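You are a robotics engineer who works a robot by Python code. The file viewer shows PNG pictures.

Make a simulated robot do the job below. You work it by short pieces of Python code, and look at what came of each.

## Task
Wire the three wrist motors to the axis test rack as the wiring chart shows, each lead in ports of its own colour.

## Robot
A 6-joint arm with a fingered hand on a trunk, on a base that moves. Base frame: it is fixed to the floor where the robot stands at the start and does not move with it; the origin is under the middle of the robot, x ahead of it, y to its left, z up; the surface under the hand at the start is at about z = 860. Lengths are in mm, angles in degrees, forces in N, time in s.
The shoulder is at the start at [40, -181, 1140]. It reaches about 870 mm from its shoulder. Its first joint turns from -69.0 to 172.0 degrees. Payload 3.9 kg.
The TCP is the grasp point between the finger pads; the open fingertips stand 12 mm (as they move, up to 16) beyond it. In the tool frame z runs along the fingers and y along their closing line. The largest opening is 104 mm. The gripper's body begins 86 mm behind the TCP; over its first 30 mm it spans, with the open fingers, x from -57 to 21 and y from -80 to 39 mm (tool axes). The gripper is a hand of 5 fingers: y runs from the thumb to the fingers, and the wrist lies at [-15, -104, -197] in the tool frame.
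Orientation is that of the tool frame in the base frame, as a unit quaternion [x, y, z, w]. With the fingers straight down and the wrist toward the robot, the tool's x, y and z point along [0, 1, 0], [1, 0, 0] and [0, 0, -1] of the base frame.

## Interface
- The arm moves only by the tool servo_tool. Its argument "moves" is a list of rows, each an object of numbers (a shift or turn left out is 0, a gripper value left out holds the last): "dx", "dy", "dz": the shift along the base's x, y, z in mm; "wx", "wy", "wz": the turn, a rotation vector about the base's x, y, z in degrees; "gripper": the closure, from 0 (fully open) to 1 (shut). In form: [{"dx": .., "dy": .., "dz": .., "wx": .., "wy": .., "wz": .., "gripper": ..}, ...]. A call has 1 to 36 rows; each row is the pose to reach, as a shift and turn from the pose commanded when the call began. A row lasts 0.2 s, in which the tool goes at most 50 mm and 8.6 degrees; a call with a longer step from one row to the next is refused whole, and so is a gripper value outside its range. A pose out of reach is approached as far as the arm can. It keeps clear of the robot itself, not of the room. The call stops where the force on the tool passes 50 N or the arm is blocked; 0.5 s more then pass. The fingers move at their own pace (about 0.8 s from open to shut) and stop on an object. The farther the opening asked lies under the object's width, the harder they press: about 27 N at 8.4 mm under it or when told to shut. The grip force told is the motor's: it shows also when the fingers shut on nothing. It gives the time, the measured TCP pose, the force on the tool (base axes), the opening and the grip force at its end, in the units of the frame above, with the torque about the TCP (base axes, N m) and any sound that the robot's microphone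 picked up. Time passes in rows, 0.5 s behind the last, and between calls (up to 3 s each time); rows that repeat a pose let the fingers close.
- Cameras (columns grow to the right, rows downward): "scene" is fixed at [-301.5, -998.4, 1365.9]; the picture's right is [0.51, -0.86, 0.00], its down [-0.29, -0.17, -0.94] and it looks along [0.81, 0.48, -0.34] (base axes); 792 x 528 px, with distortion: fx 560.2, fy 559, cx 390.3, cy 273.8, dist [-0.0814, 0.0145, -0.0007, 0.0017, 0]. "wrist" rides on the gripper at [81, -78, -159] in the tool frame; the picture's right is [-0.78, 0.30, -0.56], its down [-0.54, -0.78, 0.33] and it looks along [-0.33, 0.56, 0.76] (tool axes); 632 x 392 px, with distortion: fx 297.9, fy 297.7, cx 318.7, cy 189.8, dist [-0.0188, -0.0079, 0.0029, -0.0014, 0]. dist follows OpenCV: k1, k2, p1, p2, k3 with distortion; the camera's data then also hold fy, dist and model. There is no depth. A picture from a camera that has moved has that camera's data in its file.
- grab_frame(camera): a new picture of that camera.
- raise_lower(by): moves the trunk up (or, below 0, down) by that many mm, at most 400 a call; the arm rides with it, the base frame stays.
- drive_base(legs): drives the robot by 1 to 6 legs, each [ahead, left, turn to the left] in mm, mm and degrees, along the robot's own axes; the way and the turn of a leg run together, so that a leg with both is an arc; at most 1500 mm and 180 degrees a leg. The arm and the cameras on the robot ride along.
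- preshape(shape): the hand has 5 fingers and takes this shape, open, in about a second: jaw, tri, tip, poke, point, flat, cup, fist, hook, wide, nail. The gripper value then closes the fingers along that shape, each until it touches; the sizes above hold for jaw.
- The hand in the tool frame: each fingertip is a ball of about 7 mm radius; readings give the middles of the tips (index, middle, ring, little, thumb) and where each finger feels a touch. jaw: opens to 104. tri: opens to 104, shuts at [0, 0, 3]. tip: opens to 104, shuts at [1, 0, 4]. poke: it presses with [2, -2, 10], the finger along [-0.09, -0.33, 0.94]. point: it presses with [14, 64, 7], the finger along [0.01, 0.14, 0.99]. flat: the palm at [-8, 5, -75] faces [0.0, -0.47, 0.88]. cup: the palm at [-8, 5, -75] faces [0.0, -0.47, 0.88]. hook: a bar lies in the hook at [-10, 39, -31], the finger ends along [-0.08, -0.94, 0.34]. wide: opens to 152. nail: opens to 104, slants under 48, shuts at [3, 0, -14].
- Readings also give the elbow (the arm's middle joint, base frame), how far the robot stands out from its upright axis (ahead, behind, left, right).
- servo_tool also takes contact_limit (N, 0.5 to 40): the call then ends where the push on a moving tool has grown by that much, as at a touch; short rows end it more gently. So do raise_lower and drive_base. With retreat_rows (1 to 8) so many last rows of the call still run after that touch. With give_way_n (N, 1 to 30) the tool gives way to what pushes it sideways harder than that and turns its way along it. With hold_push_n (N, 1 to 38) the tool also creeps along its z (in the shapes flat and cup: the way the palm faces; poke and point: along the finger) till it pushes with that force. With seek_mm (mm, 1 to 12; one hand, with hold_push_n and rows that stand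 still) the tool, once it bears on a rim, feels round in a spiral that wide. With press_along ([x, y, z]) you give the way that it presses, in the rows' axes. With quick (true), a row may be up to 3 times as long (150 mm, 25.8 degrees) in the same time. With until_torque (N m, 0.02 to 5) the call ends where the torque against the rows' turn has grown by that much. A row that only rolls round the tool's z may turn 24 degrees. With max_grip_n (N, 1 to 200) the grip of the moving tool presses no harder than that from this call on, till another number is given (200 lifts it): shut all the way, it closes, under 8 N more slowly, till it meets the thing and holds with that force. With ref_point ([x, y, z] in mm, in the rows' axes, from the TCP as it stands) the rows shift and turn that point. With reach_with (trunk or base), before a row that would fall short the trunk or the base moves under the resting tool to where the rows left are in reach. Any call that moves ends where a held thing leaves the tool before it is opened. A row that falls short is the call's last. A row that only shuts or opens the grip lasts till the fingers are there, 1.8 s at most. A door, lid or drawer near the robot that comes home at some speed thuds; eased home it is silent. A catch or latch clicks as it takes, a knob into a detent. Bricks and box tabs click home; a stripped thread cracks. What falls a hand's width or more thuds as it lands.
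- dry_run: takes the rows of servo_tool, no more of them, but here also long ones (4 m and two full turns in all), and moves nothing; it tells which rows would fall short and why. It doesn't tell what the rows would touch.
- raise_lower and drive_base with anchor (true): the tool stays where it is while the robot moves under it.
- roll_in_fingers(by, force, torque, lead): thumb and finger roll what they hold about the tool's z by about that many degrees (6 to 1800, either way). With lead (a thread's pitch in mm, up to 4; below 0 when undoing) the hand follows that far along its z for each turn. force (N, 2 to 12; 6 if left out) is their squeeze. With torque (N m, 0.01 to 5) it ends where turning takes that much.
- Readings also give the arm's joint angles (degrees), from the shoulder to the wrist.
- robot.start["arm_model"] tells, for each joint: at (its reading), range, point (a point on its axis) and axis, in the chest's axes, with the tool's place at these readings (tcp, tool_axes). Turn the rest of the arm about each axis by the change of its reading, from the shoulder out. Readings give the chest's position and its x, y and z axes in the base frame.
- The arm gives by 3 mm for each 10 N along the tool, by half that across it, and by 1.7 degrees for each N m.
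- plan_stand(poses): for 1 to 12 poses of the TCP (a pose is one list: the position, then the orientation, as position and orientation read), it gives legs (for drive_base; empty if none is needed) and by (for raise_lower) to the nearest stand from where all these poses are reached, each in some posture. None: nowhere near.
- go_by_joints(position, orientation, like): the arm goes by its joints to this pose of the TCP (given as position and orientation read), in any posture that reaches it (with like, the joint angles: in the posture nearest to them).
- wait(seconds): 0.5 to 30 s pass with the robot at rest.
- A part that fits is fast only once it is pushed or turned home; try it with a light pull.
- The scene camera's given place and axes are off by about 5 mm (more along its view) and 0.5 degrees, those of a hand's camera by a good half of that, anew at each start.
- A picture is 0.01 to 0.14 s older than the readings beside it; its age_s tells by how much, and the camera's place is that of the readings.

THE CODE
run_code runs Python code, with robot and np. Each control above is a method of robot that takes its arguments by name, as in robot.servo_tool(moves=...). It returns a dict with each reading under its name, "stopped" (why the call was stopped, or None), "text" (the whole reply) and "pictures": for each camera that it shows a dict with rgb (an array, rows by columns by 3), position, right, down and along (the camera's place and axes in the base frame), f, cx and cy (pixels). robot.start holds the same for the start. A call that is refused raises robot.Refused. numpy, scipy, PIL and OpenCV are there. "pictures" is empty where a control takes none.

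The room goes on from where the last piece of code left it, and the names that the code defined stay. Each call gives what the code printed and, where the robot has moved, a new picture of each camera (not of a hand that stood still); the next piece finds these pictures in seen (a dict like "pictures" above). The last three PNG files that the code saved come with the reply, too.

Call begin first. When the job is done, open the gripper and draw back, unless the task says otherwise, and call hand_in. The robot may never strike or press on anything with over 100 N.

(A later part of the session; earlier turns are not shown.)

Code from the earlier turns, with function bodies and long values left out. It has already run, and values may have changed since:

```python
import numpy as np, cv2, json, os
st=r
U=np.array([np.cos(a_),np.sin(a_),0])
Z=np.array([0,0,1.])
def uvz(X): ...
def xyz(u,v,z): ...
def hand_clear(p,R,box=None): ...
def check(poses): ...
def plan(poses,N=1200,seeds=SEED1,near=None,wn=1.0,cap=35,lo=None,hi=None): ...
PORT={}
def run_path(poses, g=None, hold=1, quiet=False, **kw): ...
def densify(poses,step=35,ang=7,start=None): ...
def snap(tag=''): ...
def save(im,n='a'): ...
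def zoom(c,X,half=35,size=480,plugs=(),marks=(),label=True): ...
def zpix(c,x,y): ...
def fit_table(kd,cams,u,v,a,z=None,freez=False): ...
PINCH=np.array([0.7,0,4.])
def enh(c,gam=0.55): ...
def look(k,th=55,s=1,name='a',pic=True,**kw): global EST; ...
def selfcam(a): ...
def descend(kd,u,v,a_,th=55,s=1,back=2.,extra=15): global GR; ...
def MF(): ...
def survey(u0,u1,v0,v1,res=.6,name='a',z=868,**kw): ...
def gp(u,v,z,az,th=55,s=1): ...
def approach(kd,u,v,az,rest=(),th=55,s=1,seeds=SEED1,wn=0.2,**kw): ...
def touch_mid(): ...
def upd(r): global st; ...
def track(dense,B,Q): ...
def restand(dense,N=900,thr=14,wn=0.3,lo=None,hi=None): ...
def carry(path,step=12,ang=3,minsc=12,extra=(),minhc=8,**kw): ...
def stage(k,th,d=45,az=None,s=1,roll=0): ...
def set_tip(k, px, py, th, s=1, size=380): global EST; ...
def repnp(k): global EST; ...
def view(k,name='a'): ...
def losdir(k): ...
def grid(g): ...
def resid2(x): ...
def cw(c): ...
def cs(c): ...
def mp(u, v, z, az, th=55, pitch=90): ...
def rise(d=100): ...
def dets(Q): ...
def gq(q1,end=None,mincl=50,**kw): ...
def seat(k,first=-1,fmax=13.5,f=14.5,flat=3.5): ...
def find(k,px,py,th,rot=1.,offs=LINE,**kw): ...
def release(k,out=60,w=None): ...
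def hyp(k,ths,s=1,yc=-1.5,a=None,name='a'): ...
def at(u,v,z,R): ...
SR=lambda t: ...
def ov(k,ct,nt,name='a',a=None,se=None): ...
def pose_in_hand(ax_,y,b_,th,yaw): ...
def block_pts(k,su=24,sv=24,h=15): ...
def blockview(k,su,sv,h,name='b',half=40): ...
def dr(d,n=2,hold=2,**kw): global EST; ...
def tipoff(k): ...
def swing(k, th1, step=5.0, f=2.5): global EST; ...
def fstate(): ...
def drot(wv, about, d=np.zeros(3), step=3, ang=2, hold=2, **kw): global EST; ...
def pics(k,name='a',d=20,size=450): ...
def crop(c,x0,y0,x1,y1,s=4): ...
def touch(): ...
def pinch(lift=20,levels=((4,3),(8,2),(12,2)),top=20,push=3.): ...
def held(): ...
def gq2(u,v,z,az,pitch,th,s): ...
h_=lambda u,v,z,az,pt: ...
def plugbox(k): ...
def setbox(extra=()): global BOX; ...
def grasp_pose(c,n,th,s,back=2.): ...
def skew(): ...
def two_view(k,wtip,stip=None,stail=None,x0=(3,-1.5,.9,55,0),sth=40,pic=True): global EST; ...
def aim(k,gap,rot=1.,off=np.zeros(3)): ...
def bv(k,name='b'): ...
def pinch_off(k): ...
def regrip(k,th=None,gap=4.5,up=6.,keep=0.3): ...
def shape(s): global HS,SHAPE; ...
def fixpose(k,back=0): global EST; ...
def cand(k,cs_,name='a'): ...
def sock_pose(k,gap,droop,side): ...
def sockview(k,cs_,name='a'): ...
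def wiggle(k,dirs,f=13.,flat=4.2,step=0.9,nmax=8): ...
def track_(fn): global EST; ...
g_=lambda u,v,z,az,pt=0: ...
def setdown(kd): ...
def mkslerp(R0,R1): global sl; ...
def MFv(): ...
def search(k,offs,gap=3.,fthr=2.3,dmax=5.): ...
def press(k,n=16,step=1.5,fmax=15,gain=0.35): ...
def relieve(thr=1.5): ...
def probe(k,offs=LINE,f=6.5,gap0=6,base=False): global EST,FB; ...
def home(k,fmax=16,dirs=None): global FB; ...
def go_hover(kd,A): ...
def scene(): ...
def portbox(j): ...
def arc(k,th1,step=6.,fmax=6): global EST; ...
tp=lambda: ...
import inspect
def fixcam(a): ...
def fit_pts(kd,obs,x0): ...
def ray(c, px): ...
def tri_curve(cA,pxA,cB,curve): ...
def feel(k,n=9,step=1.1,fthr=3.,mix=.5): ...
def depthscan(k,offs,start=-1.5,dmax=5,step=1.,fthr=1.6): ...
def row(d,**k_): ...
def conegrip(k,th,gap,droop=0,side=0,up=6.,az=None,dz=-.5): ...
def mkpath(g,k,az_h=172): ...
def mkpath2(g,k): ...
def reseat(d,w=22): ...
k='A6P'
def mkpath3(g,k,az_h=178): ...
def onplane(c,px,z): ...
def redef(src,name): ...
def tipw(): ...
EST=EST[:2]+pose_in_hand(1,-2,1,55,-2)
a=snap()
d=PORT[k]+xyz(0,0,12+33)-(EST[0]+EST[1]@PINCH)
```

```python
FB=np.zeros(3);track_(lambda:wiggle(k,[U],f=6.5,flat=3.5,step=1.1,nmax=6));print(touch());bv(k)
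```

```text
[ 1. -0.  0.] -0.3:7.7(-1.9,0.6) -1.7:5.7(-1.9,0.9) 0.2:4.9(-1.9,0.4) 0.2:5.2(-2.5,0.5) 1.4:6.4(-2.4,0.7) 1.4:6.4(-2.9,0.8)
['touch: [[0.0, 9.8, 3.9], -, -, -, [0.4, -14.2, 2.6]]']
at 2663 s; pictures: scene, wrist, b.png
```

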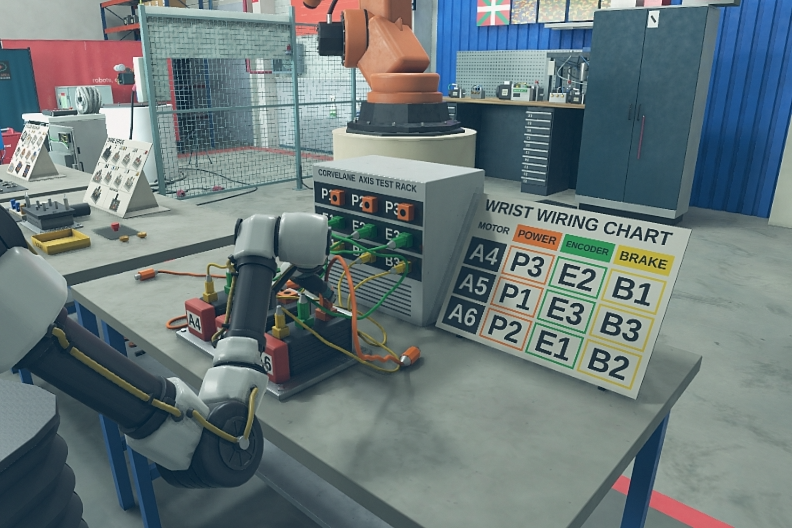

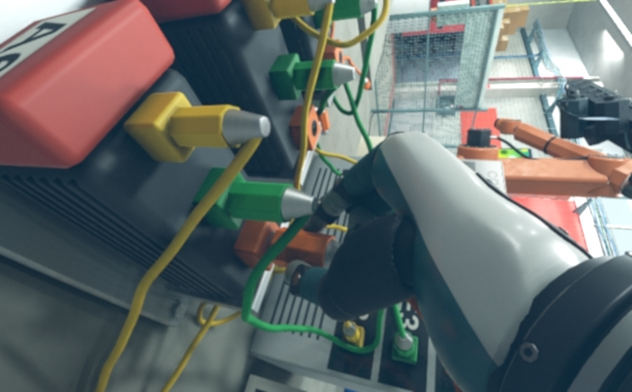

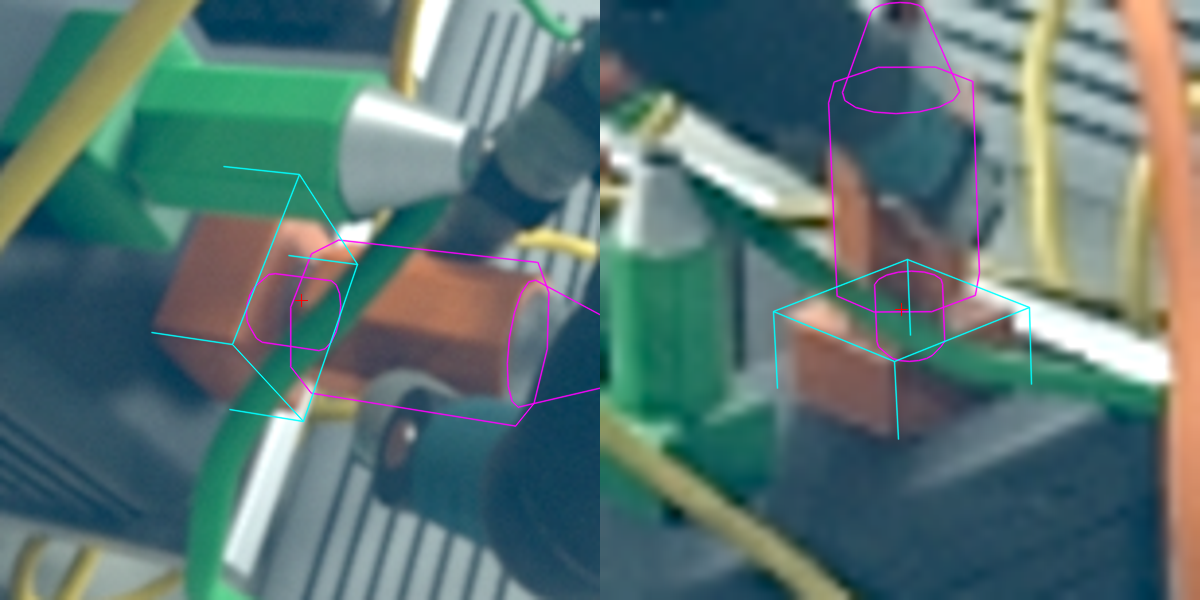

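```python
track_(lambda:wiggle(k,[U],f=7,flat=4.,step=1.,nmax=2));print(uvz(tipoff(k)))
regrip(k,th=50,gap=4.8,up=6.5,keep=.3);print(touch())
```

```text
[ 1. -0.  0.] -1.7:6.3(-3.4,0.9) -0.2:6.1(-4.4,0.0)
[ 1.4 -1.8 -7.3]
pinch rel port [-0.8 -1.  27.8]
[-0.3 -0.1  0.1] []
clear (np.float64(19.961132703515332), 4)
[ 0.5  0.  -0.2] None
4 10.7 4.1 [0.  0.5 1.4] [ 1.2 27.1  1.4] [ 0.4 -2.6  4.2]
8 11.7 4.7 [-0.1  1.1  3.1] [ 0.9 27.5  0.9] [ 0.6 -2.6  3.4]
['touch: [[3.2, 8.1, 6.6], -, -, -, [1.4, -11.5, 4.5]]']
at 2674 s; pictures: scene, wrist, a.png
```

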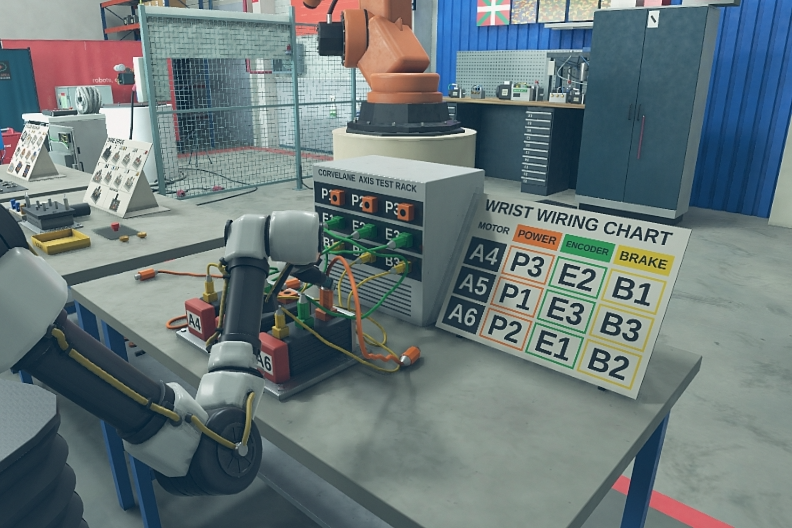

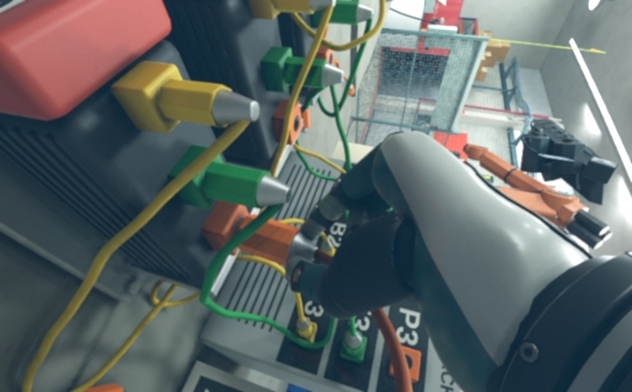

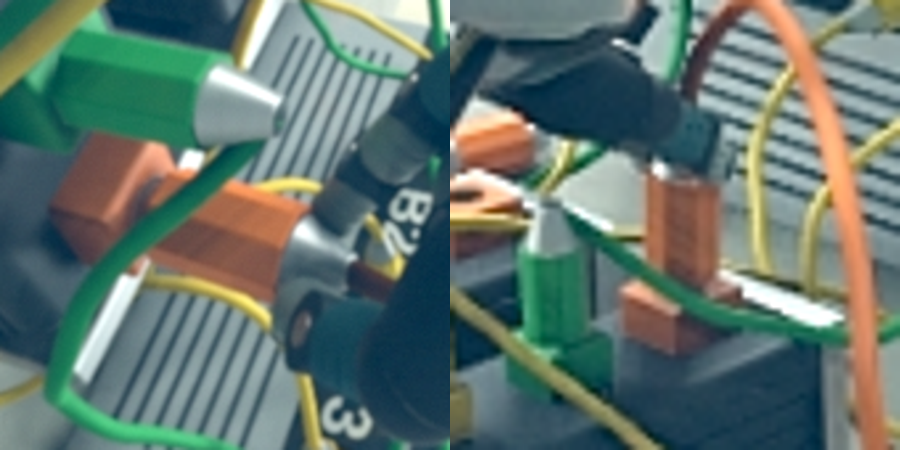

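```python
print(home(k,fmax=20))
```

```text
[-0.1  1.1  3.6] [ 0.9 27.5  0.9] [ 0.6 -2.6  3.4]
0.7:5.2(0.4,1.1) 0.8:6.4(-0.7,1.2) 1.2:9.2(-0.6,0.6) 1.2:9.9(-0.8,1.3) 2.7:12.1(-0.1,1.1) 3.1:14.0(-0.6,1.7) 4.0:13.9(-0.5,1.7) 7.2:11.1(-0.2,1.6) ['heard: snap']
[ 0.3 27.3  1. ] [ 1.  -2.5  3.4] ['touch: [[3.3, 8.3, 7.4], -, -, -, [0.3, -11.2, 5.2]]']
[-0.1  0.3  1. ] []
p [404.8, -406.4, 1043.6] F [-0.06, -0.09, 0.32] T [0.03, 0.01, 0.01] w 42.0 gf 0.0 q [22.6, 23.4, 0.0, 126.4, 32.4, -83.3, -60.1] 
True
at 2690 s; pictures: scene, wrist, a.png
```

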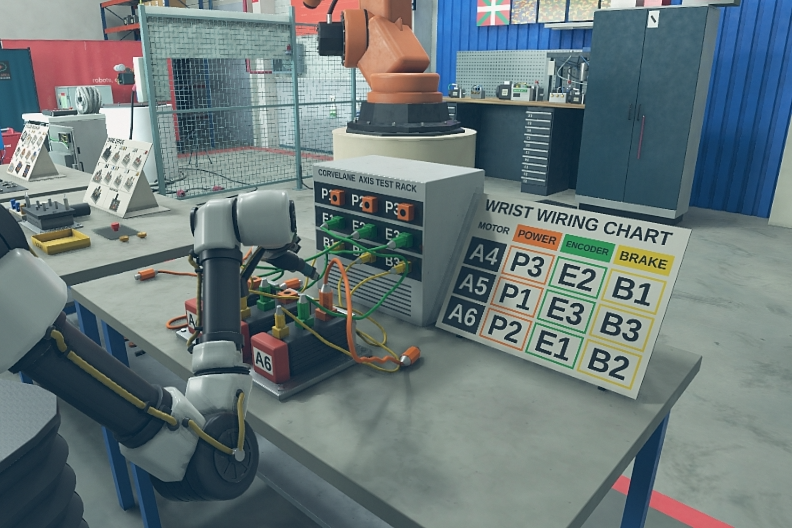

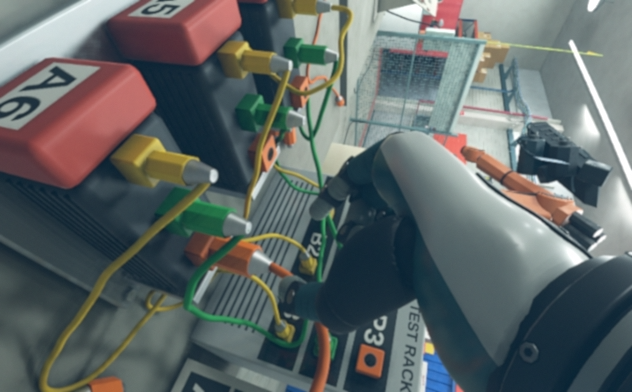

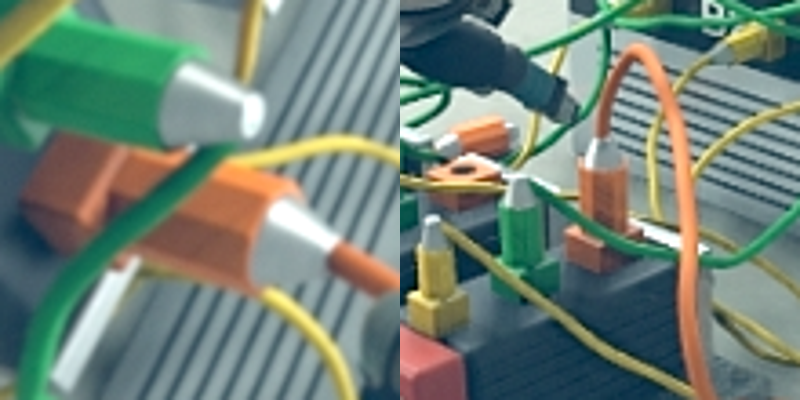

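```python
rise(130)
sv2=survey(380,740,-600,-250,res=.5,name='a',z=875)
c=selfcam(sv2);se=scene();print(uvz(c['position']))
save(zoom(enh(se,.8),xyz(540,-430,950),170,800),'b')
```

```text
path score 13.1 endq [  43.7   23.     0.   125.    37.5 -101.9  -55.4] hand clear [57.  4.]
survey [ -85.7 -202.5   -3.3   90.3   37.9   40.4    0.   111.8   80.1 -102.1 -107.9] [ 428.9 -517.5 1080.4] 1.0
repose clear 120 ['H', 'J', 'D']
  q err 0.3
p [320.1, -590.3, 1081.8] F [-0.14, 0.28, 0.07] T [0.01, 0.0, 0.01] w 42.3 gf 0.0 q [38.6, 40.0, 0.0, 112.5, 79.9, -102.9, -106.6] 
base [ -86.6 -206.1   -2.9   89.8]
[ 295.  -636.6 1158. ]
at 2699 s; pictures: scene, wrist, a.png, b.png
```

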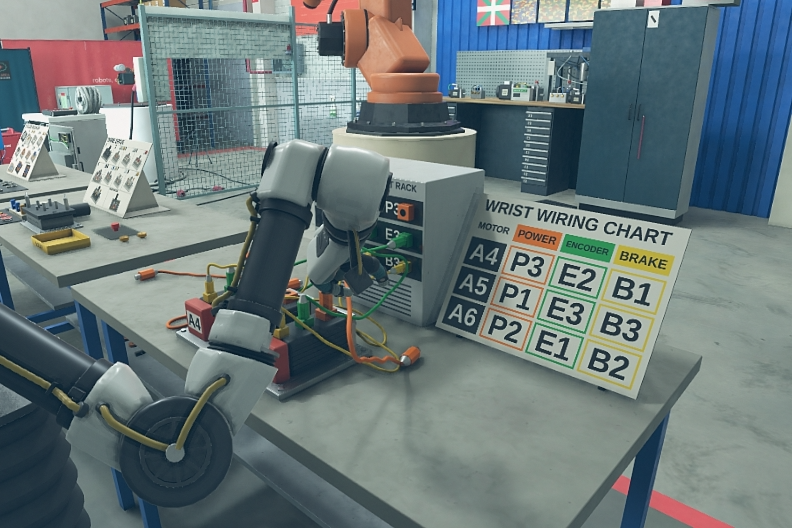

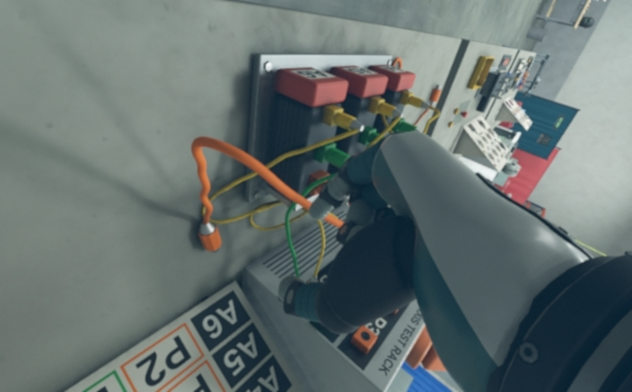

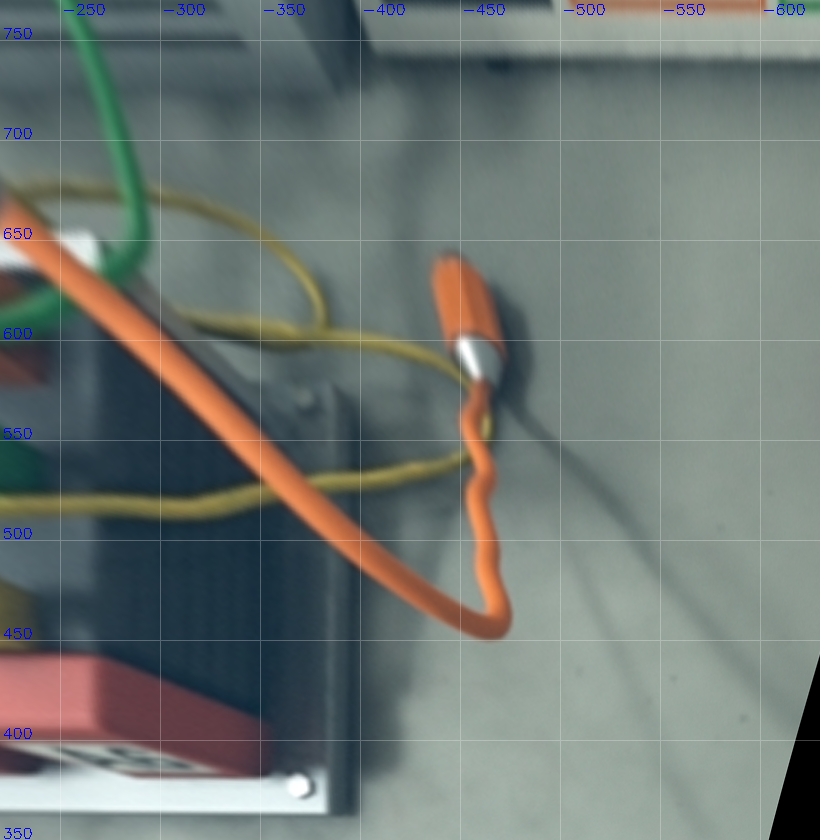

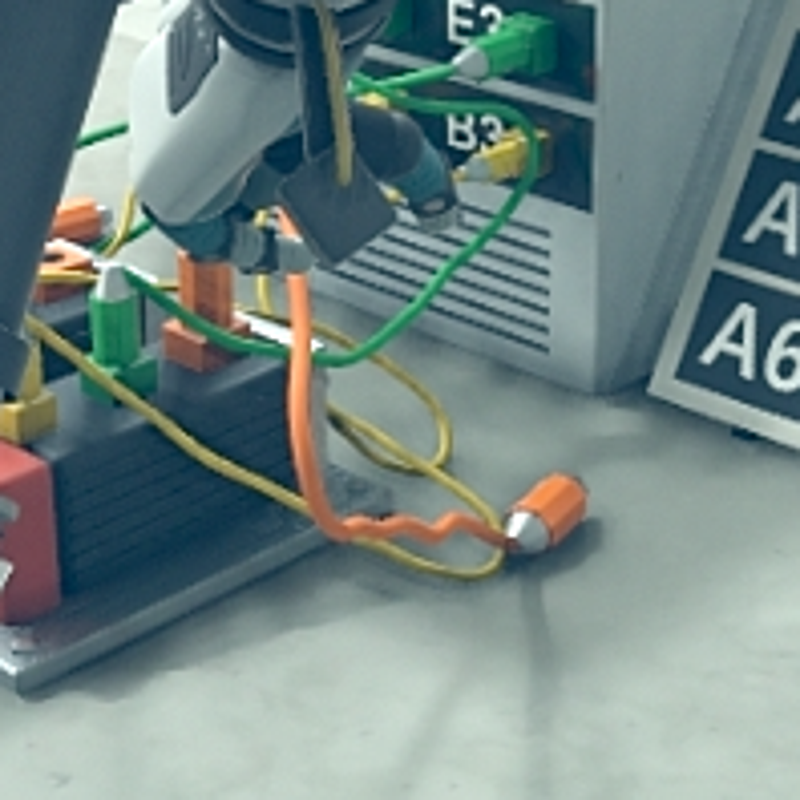

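```python
x,(cc,n)=fit_table('P',[c],615,-452,20);print(x);x2,_=fit_table('P',[se],615,-452,20);print(x2)
def rays_meet(A_):
    M=np.zeros((3,3));b=np.zeros(3)
    for cam,px in A_:
        v=ray(cam,np.array(px,float));Q=np.eye(3)-np.outer(v,v);M+=Q;b+=Q@cam['position']
    return np.linalg.solve(M,b)
zoom(se,xyz(540,-430,950),170,800)
print('apex',uvz(rays_meet([(c,(197,142)),(se,zpix(se,338,533))])))
g=tuple(x[:3])
for th in(70,80,90):
    A=approach('P',*g,rest=[gp(610,-560,910,g[2],th,-1),gp(600,-660,875,g[2]+10,th,-1)],th=th,s=-1,N=2500)
```

```text
[ 611.7 -455.3   15.9  873.1]
[ 611.6 -450.5   18.1  873.1]
apex [ 396.4 -532.9  981.7]
hand clear [20.  4.]
stand [ -59.4 -654.5   54.3  195. ] score 36.3 q0 [ 28.3  38.8   0.   86.4  57.5 -78.7 -58.3] q1 [ -7.   62.5   0.   77.4 102.8 -53.8 -96.5]
hand clear [21.  0.]
stand [   0.8 -826.9   70.2  195. ] score 34.2 q0 [ 33.5  37.6   0.   79.1  52.5 -80.8 -43.7] q1 [-17.6  67.1   0.   89.6  97.2 -42.8 -66.4]
hand clear [21.  0.]
stand [  20.  -513.6   47.7  195. ] score 28.8 q0 [ 16.5  54.    0.   96.8  84.5 -86.1 -48.1] q1 [-12.4  68.    0.   75.  111.  -71.8 -95.2]
at 2699 s; pictures: none, as the robot has not moved
```

```python
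def cablebox(pts,r=7,step=22):
    pts=np.array(pts,float);out=[]
    for a_,b_ in zip(pts[:-1],pts[1:]):
        for t in np.arange(0,1,step/max(step,np.linalg.norm(b_-a_))): q=a_+(b_-a_)*t;out.append([q-r,q+r])
    return out
arch=[(525,-321,1011),(522,-335,1050),(505,-370,1065),(470,-430,1045),(430,-490,1010),(396,-533,982),(440,-517,957),(490,-498,928)]
save(np.hstack([zoom(enh(se,.8),xyz(540,-430,950),170,600,marks=[xyz(*q) for q in arch]),zoom(enh(c,.8),xyz(480,-430,980),170,600,marks=[xyz(*q) for q in arch])]),'a')
setbox(cablebox(arch,step=35,r=9))
A=approach('P',*g,rest=[gp(605,-550,905,g[2]+8,72,-1),gp(580,-650,875,35,72,-1),gp(580,-650,1000,35,72,-1)],th=72,s=-1,N=2500)
A3=approach('P',580,-650,35,rest=[gp(600,-560,1080,20,52),gp(600,-420,1170,5,55)],th=50,s=1,N=2000)
```

```text
hand clear [20.  0.]
stand [  14.1 -858.3   60.5  195. ] score 35.6 q0 [ 43.9  15.8   0.   71.5  31.2 -79.4 -54.3] q1 [  6.1  55.1   0.  105.5  77.4 -68.9 -58.6]
hand clear [10. 12.]
stand [-194.7 -572.2   50.3  195. ] score 20.4 q0 [ -6.4  57.4   0.   93.3   6.  -69.4 134.1] q1 [ 71.3  12.4   0.   26.8 -44.9 -93.2 130.9]
at 2699 s; pictures: a.png
```

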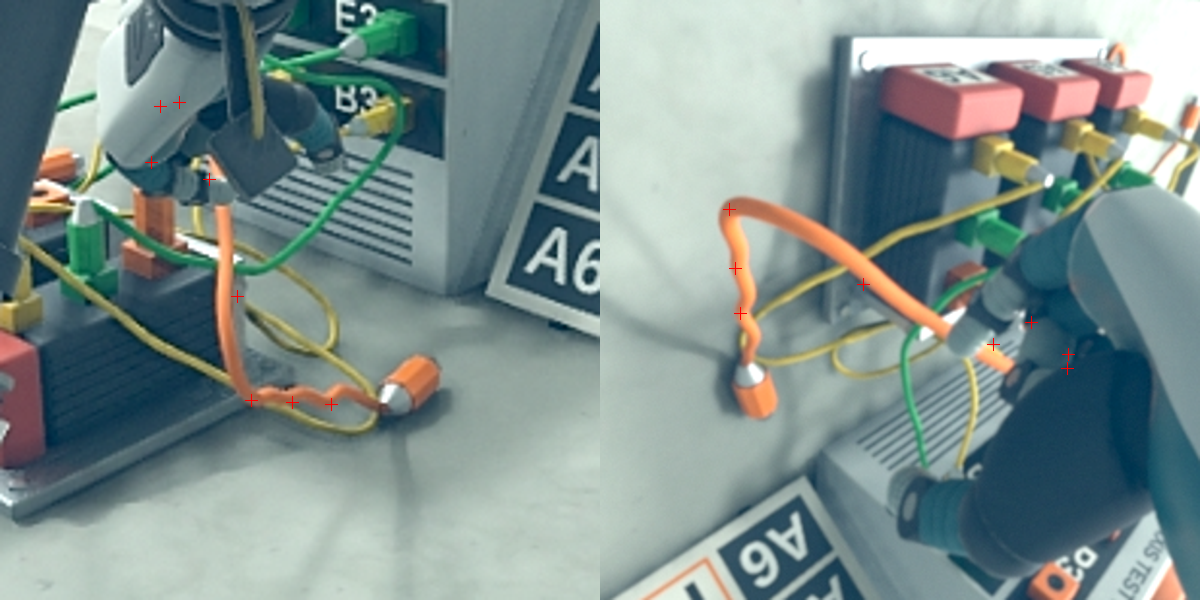

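```python
redef(inspect.getsource(plan).replace("B[:,1]=rng.uniform(v0-650,v0+700,N)","B[:,1]=rng.uniform(max(lo[1],v0-650),min(hi[1],v0+700),N)"),'plan')
BLO=np.array([-200,-660,-40,-60])
A=approach('P',*g,rest=[gp(605,-550,905,g[2]+8,72,-1),gp(580,-650,875,30,72,-1),gp(580,-650,1000,30,72,-1)],th=72,s=-1,N=2500)
if A[2]>20:
    rise(60);go_hover('P',A);descend('P',*g,th=72,s=-1,back=0.,extra=13);print(MF(),touch())
```

```text
hand clear [20.  0.]
stand [ -70.4 -660.    48.9  195. ] score 30.6 q0 [ 40.5  27.5   0.   74.   49.6 -84.4 -66.2] q1 [  5.7  66.4   0.   89.2  98.4 -69.5 -82.3]
path score 6.3 endq [  47.5   39.9    0.   110.8   83.1 -108.7 -102. ] hand clear [65.  4.]
repose clear 45 ['T', 'H', 'D', 'J']
repose clear 45 ['T', 'H', 'D', 'J']
repose clear 76 ['T', 'H', 'D', 'J']
  q err 0.5
p [478.5, -560.0, 1106.4] F [-0.22, 0.31, -0.19] T [-0.01, 0.0, 0.04] w 42.3 gf 0.1 q [40.1, 29.3, 0.0, 92.0, 51.1, -95.8, -52.6] 
base [ -64.  -657.9   48.6  193.7]
path score 19.9 endq [ 27.7  26.4   0.   73.   51.6 -72.1 -72.5] hand clear [50.  0.]
plug [ 612.7 -455.5   14.4  873.1]
plug [ 612.3 -454.2   14.6  873.1]
[-0.1 -0.2  0.3] []
at 2720 s; pictures: scene, wrist, a.png
```

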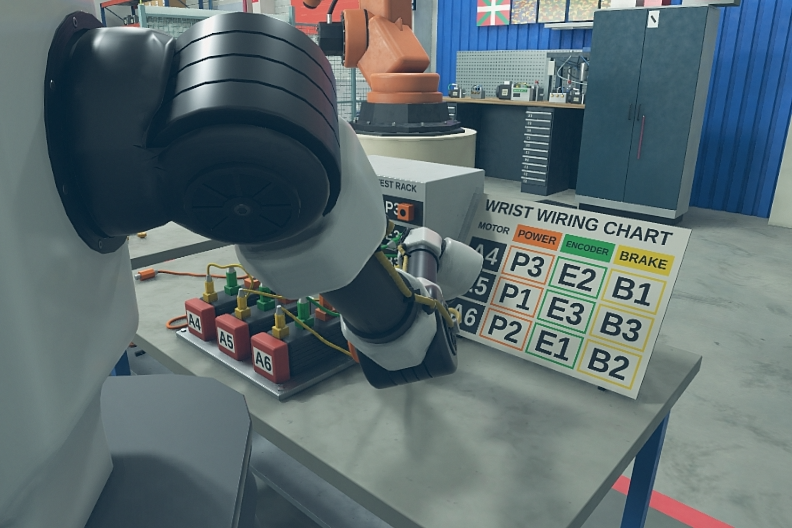

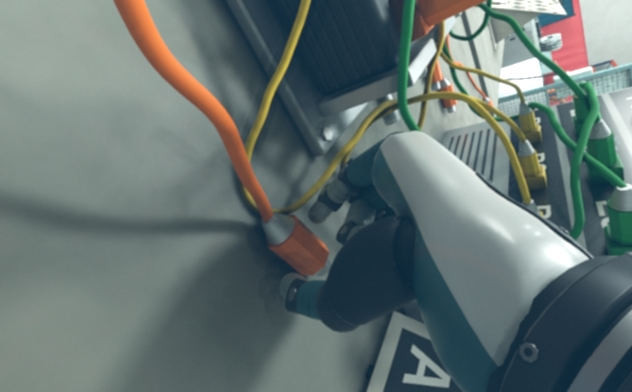

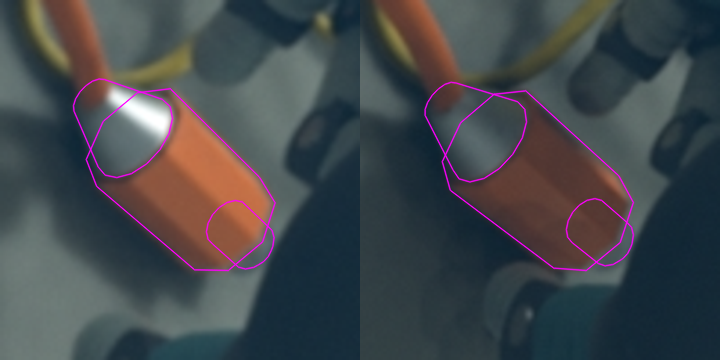

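```python
pinch(top=14,push=0,up=3.5)
```

```text
touch z [868.3 920.6 871.4] ['touch: [[2.9, 27.0, 11.8], -, -, -, -]'] [0.5, 0.5, 0.2]
4 22.1 3.7 876.6 [ 0.7 35.5  1.1] [0.2 0.6 3.6]
8 22.2 7.5 876.3 [ 0.4 33.9  1.8] [0.2 0.8 3.2]
12 21.4 12.0 876.5 [ 1.3 33.8  2.1] [0.6 0.8 3.4]
13.0 21.3 13.7 880.1 [ 0.  32.9  1. ] [0.7 0.4 3.5]
14 21.1 13.7 880.2 [ 0.  32.9  1. ] [0.7 0.4 3.5]
[ 0.  32.9  1. ] [0.7 0.4 3.5]
p [512.0, -564.5, 899.6] F [0.22, 0.27, -0.51] T [-0.01, 0.02, 0.0] w 20.8 gf 13.8 q [35.6, 22.3, 0.0, 61.8, 44.7, -70.6, -75.1] 
   > touch: [[-0.3, 13.2, 4.2], -, -, -, [1.7, -11.4, 2.8]]
in hand [ 3.1 -0.4  1.  71.9 -6.2]
['touch: [[0.2, 12.6, 3.2], -, -, -, [0.0, -10.9, 2.8]]'] 20.1 14.5
at 2735 s; pictures: scene, wrist, a.png
```

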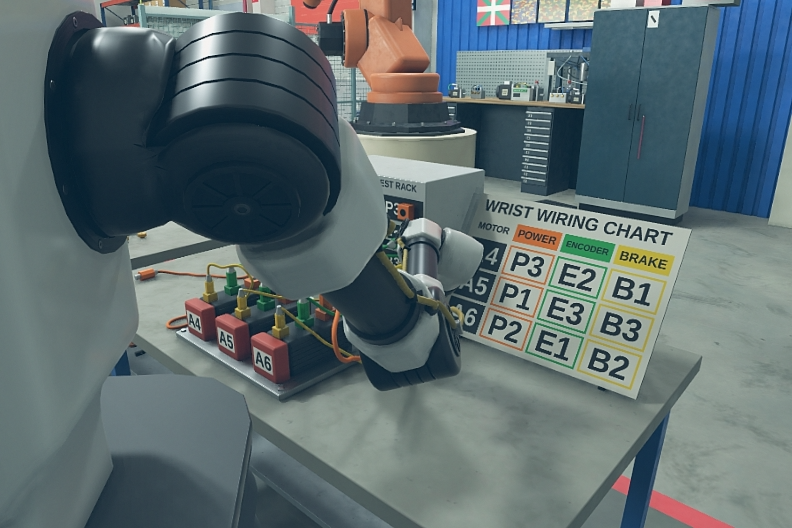

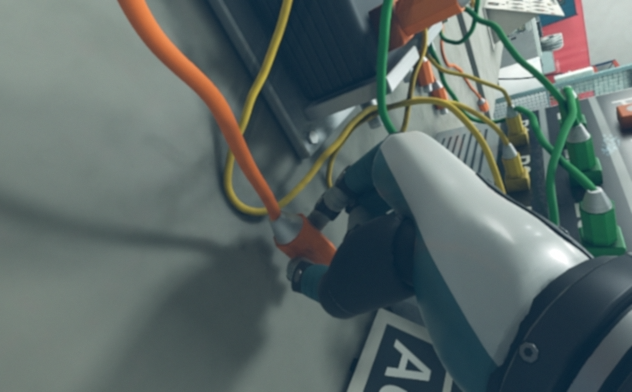

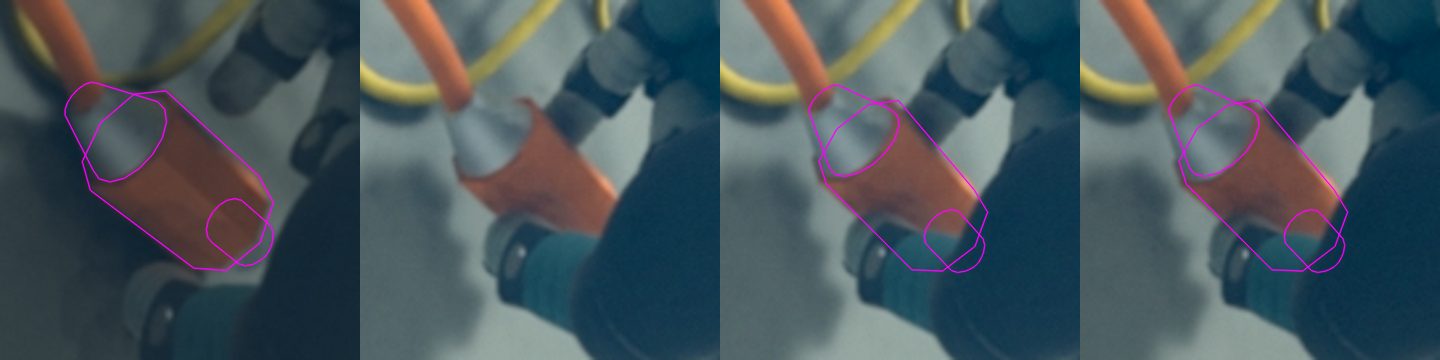

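```python
pth=[gp(605,-550,900,22,72,-1),gp(585,-690,900,30,72,-1),gp(582,-660,895,30,72,-1)]
sc,hc=check(pth)
if sc>12:
    run_path(densify(pth,12,3),hold=2);print(MF())
    setdown('P')
    a=snap();c=selfcam(a);x,(cc,n)=fit_table('P',[c],582,-660,30);print(x)
    save(np.hstack([zoom(enh(c,.8),cc,80,480),zoom(enh(c,.8),cc,80,480,[('P',cc,n)])]),'a')
```

```text
path score 37.3 endq [  6.8  53.5   0.   77.9  89.5 -69.9 -94. ] hand clear [42.  0.]
p [440.3, -761.3, 900.4] F [0.51, 0.31, 0.05] T [0.0, 0.02, 0.01] w 20.1 gf 14.0 q [4.9, 55.2, 0.0, 80.1, 90.9, -68.6, -92.9] 
   > touch: [[0.1, 13.4, 4.0], -, -, -, [0.1, -10.9, 3.1]]
[0.4 0.4 0.1]
[ 581.  -661.9  877.2] True
[]
path score 29.1 endq [  2.1  68.8   0.   89.6 102.  -66.6 -84.7] hand clear [72.  0.]
[ 548.8 -607.7   16.2  873.1]
at 2749 s; pictures: scene, wrist, a.png
```

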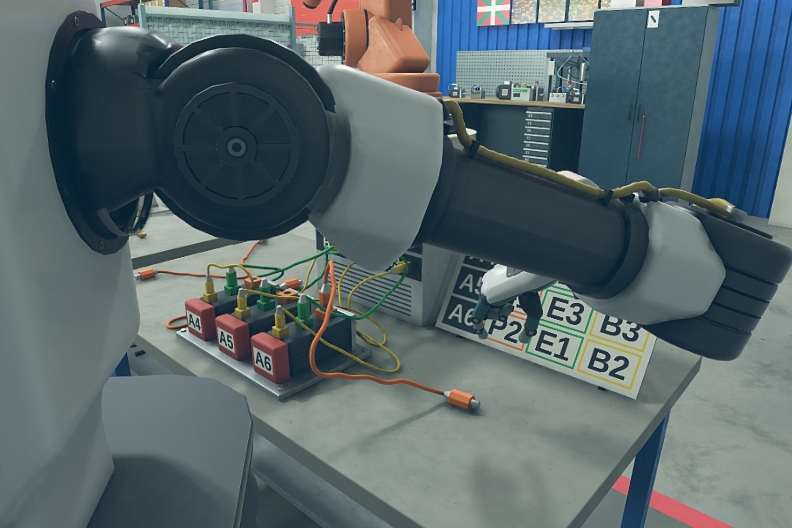

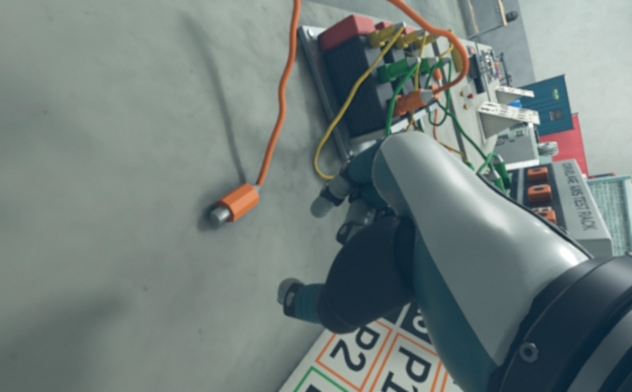

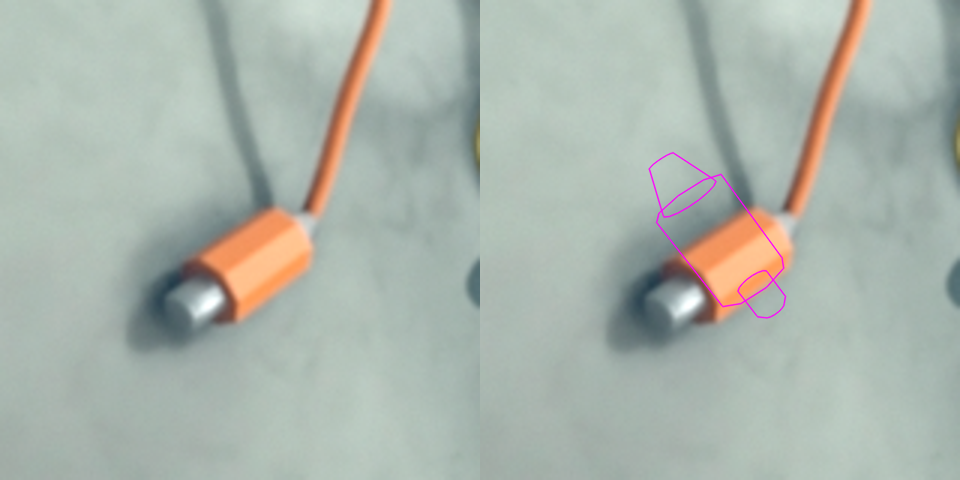

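```python
x,(cc,n)=fit_table('P',[c],552,-605,-78);print(x);se=scene();x2,_=fit_table('P',[se],552,-605,-78);print(x2)
zoom(se,xyz(540,-430,950),170,800)
print('bend',uvz(rays_meet([(c,(297,5)),(se,(322,375))])),'top',uvz(rays_meet([(c,(465,55)),(se,(331,262))])))
g=tuple(x[:3])
arch=[(525,-321,1011),(522,-335,1050),(500,-370,1055),(450,-420,1020),(410,-460,960),(470,-510,920)]
setbox(cablebox(arch,step=35,r=9))
rest=[gp(555,-680,900,-40,80,-1),gp(560,-780,900,10,80,-1),gp(575,-660,875,25,80,-1),gp(575,-660,1000,25,80,-1)]
A=approach('P',*g,rest=rest,th=80,s=-1,N=2500)
save(np.hstack([zoom(enh(c,.8),cc,60,480,[('P',cc,n)]),zoom(enh(se,.8),xyz(500,-470,950),170,480,marks=[xyz(*q) for q in arch])]),'a')
```

```text
[ 557.3 -607.8  -84.   873.1]
[ 556.6 -605.2  -88.4  873.1]
bend [ 380.5 -474.   937.5] top [ 494.7 -374.4 1069.1]
hand clear [21.  0.]
stand [ -70.8 -507.5   37.9  195. ] score 23.1 q0 [  7.8  39.7   0.  111.2  11.7 -91.6  35.9] q1 [ 20.1  59.8   0.   73.6  93.4 -91.9 -90.4]
at 2749 s; pictures: a.png
```

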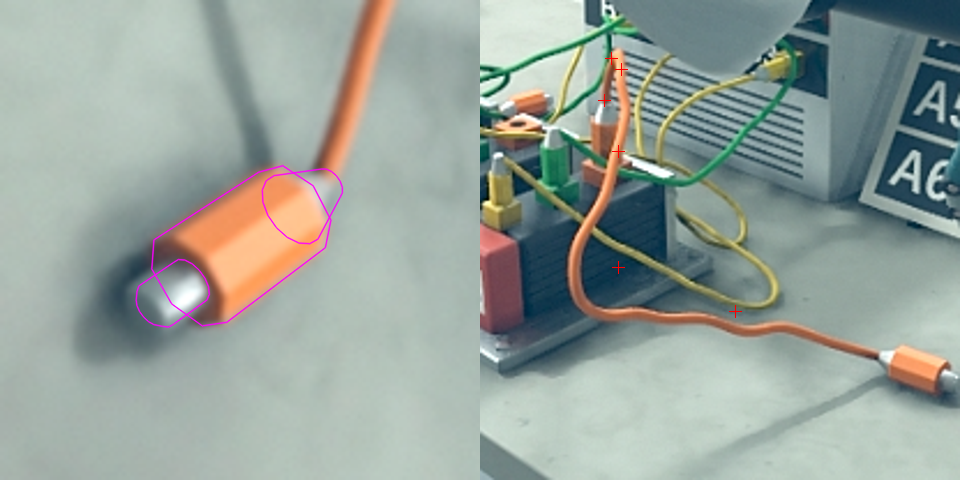

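```python
arch=[(525,-321,1011),(520,-335,1055),(495,-374,1069),(440,-410,1030),(395,-440,975),(380,-474,937),(470,-525,905)]
setbox(cablebox(arch,step=35,r=9))
g=(557,-607,-86)
A=approach('P',*g,rest=rest,th=80,s=-1,N=2500)
if A[2]>18:
    go_hover('P',A);descend('P',*g,th=80,s=-1,back=0.,extra=13);print(MF(),touch())
```

```text
hand clear [21.  0.]
stand [ -86.4 -532.2   40.3  195. ] score 21.8 q0 [ 11.4  37.    0.  107.3   8.1 -93.2  36.2] q1 [ 22.   59.    0.   71.2  91.7 -91.8 -89.9]
repose clear 114 ['J', 'H', 'D', 'J']
  q err 0.3
  q err 0.2
p [428.0, -703.7, 1027.0] F [-0.72, -0.34, -0.11] T [0.01, 0.0, 0.02] w 45.6 gf 0.1 q [10.3, 38.0, 0.0, 109.4, 8.7, -94.2, 37.1] 
base [ -89.6 -526.5   40.6  194.9]
path score 22.7 endq [  5.5  25.3   0.   96.3  -4.1 -77.4  36.5] hand clear [37. 22.]
plug [ 554.1 -606.7  -83.3  873.1]
plug [ 554.9 -606.4  -83.2  873.1]
[-0.1  0.1  0.2] []
at 2765 s; pictures: scene, wrist, a.png
```

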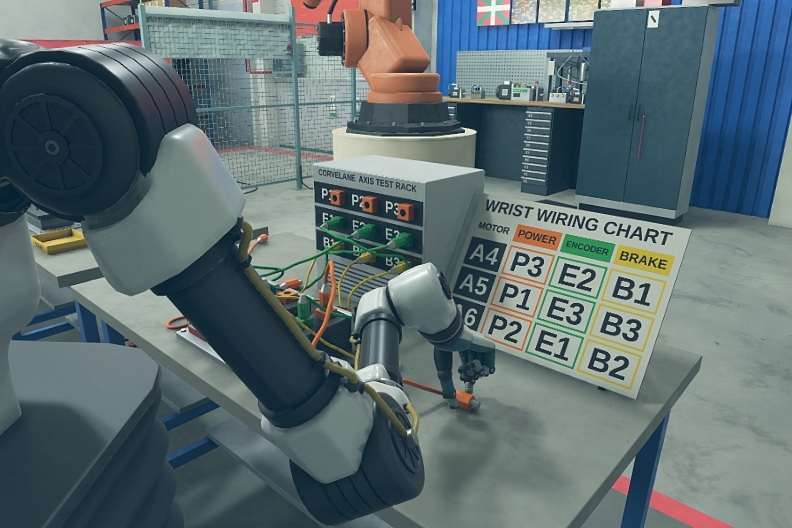

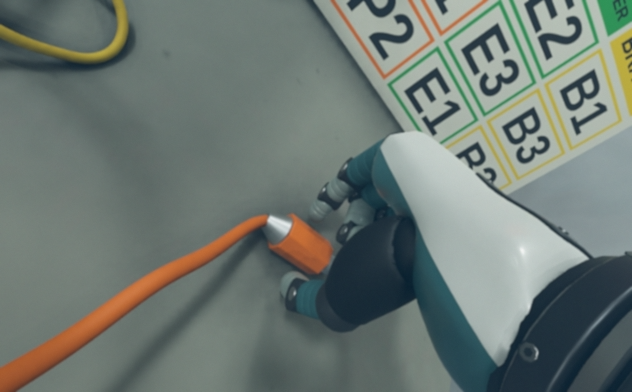

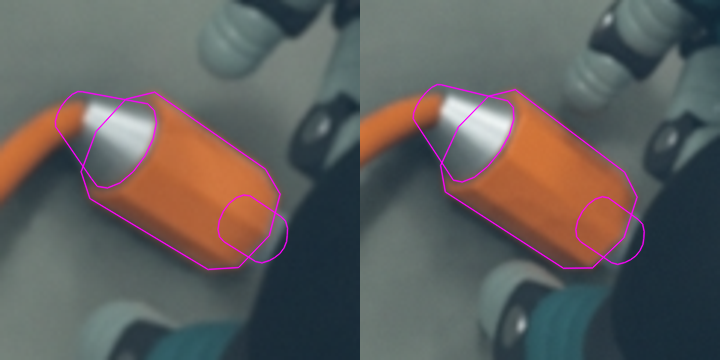

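```python
pinch(top=14,push=0,up=3.5)
for q in((555,-680,-60),(556,-730,-50),(558,-765,-45),(560,-795,-45)):
    pth=[gp(q[0],q[1],900,q[2],80,-1)];sc,hc=check(pth)
    if sc<10:break
    run_path(densify(pth,12,3),hold=2,quiet=True);print(q,MF(),touch())
    if np.linalg.norm(MFv())>1.8:break
```

```text
touch z [868.3 921.  871.8] [] [-0.2, 0.7, 0.9]
4 17.6 4.3 877.0 [-0.5 34.7  1.1] [-0.2 -2.7  4. ]
8 17.5 7.9 876.9 [-0.1 34.9  2.2] [ 0.8 -1.9  3.6]
12 17.4 12.0 876.7 [-1.  33.6  0.6] [ 0.4 -2.6  2.8]
13.0 16.3 13.8 879.8 [-0.5 34.3  1.6] [ 0.6 -2.3  3.5]
14 16.6 14.0 879.8 [-0.5 34.3  1.6] [ 0.6 -2.3  3.5]
[ 1.3 34.6  2.1] [ 1.5 -2.2  3.8]
p [426.2, -703.5, 899.7] F [0.09, -0.11, -0.51] T [-0.01, -0.01, -0.01] w 17.1 gf 14.3 q [5.0, 29.2, 0.0, 94.3, 1.5, -75.0, 33.8] 
   > touch: [[2.2, 9.8, 4.3], -, -, -, [0.9, -14.8, 2.5]]
in hand [-2.9 -2.9  1.1 79.9 -0.3]
['touch: [[2.7, 11.1, 3.8], -, -, -, [3.1, -13.2, 3.8]]'] 17.2 14.2
path score 39.9 endq [-16.5  55.9   0.   98.3  29.  -46.9  26.5] hand clear [44.  4.]
(555, -680, -60) [ 0.1 -0.2 -0.2] ['touch: [[2.2, 10.7, 3.7], -, -, -, [2.2, -12.4, 3.2]]']
path score 15.2 endq [-34.1  73.6   0.   94.8  40.9 -23.5  26.6] hand clear [48.  0.]
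(556, -730, -50) [-0.1  0.2 -0.2] ['touch: [[2.8, 10.2, 3.2], -, -, -, [2.5, -13.2, 3.1]]']
path score 3.6 endq [-51.9  85.4   0.   84.3  15.9   0.6  60. ] hand clear [47.  0.]
at 2783 s; pictures: scene, wrist, a.png
```

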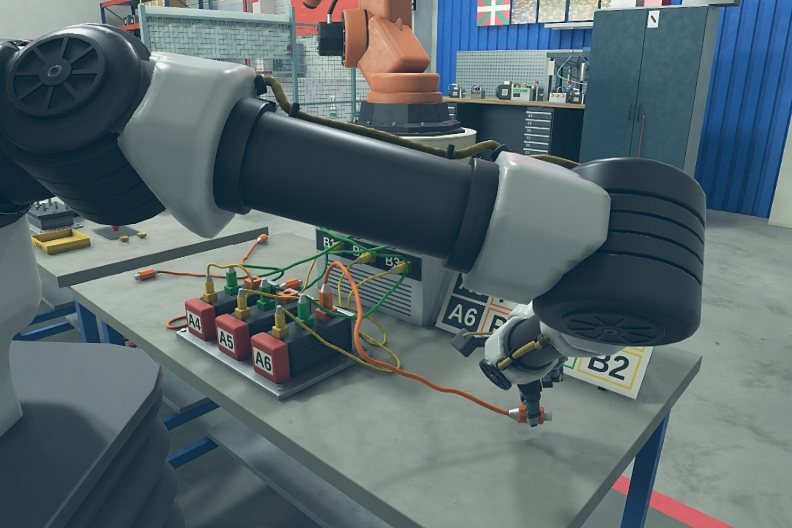

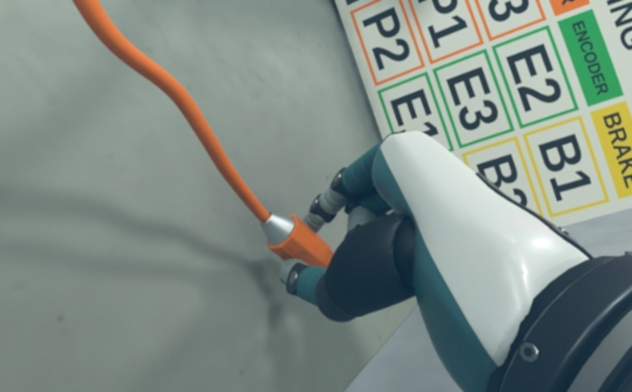

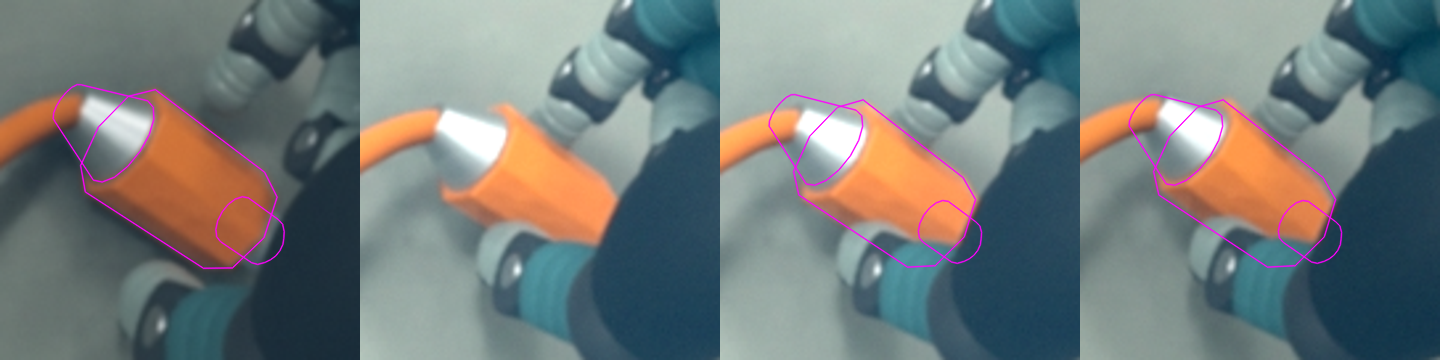

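```python
for q in((556,-710,-15),(556,-750,5),(558,-785,10),(560,-810,10)):
    pth=[gp(q[0],q[1],900,q[2],80,-1)];sc,hc=check(pth)
    if sc<10:break
    run_path(densify(pth,12,3),hold=2,quiet=True);print(q,MF(),touch())
    if np.linalg.norm(MFv())>1.8:break
```

```text
path score 16.0 endq [-17.   71.4   0.   84.9  99.1 -39.2 -58.5] hand clear [47.  0.]
(556, -710, -15) [-0.   0.1 -0.4] ['touch: [[2.5, 10.6, 4.3], -, -, -, [3.1, -13.7, 3.2]]']
path score 27.5 endq [ -3.3  67.1   0.   66.6 108.  -64.3 -92.4] hand clear [47.  0.]
(556, -750, 5) [ 0.1 -0.1  0.1] ['touch: [[2.6, 11.4, 3.7], -, -, -, [3.0, -12.5, 2.8]]']
path score 22.8 endq [   3.8   65.4    0.    55.4  106.4  -74.5 -103.6] hand clear [48.  0.]
(558, -785, 10) [-0.4  0.5 -0.1] ['touch: [[2.6, 11.2, 4.0], -, -, -, [3.0, -12.7, 2.4]]']
path score 18.5 endq [   8.2   64.8    0.    47.7  104.6  -78.7 -108.6] hand clear [48.  0.]
(560, -810, 10) [-0.3  1.  -0.2] ['touch: [[3.6, 11.2, 4.6], -, -, -, [2.2, -12.7, 2.7]]']
at 2790 s; pictures: scene, wrist
```

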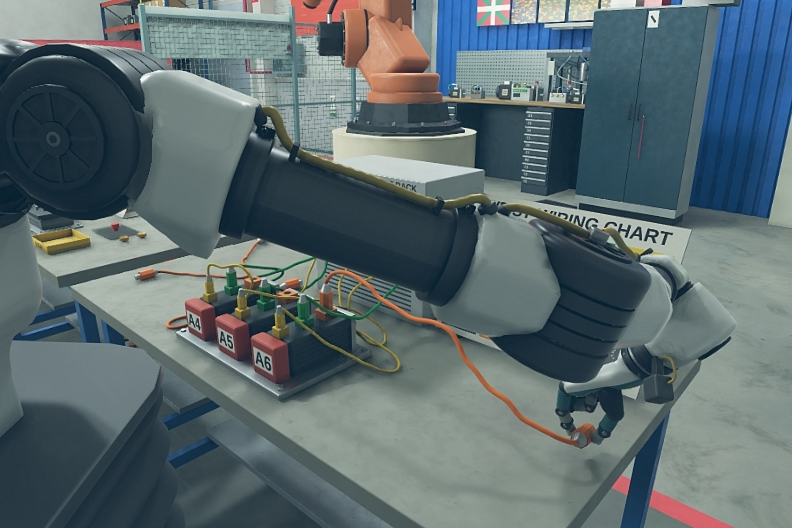

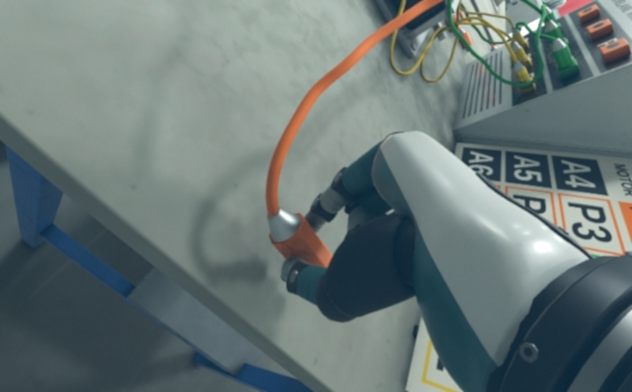

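```python
pth=[gp(562,-740,900,15,80,-1),gp(570,-672,895,22,80,-1)];sc,hc=check(pth)
if sc>10:
    run_path(densify(pth,12,3),hold=2);print(MF())
    setdown('P')
    a=snap();c=selfcam(a);x,(cc,n)=fit_table('P',[c],570,-672,22);print(x)
    save(np.hstack([zoom(enh(c,.8),cc,80,480),zoom(enh(c,.8),cc,80,480,[('P',cc,n)])]),'a')
```

```text
path score 18.4 endq [  21.4   51.4    0.    56.7   85.   -85.6 -102. ] hand clear [43.  0.]
p [428.3, -768.7, 900.4] F [-0.05, 0.42, -0.37] T [-0.02, 0.02, 0.03] w 17.0 gf 13.8 q [16.8, 53.2, 0.0, 63.5, 87.7, -83.3, -97.7] 
   > touch: [[2.1, 10.5, 3.8], -, -, -, [0.5, -13.4, 2.6]]
[-0.1  0.4 -0.4]
[ 569.9 -672.4  883.2] True
[]
path score 28.4 endq [ 16.3  63.7   0.   72.6  97.3 -86.6 -88.6] hand clear [80.  0.]
[ 576.2 -556.9   22.   873.1]
at 2801 s; pictures: scene, wrist, a.png
```

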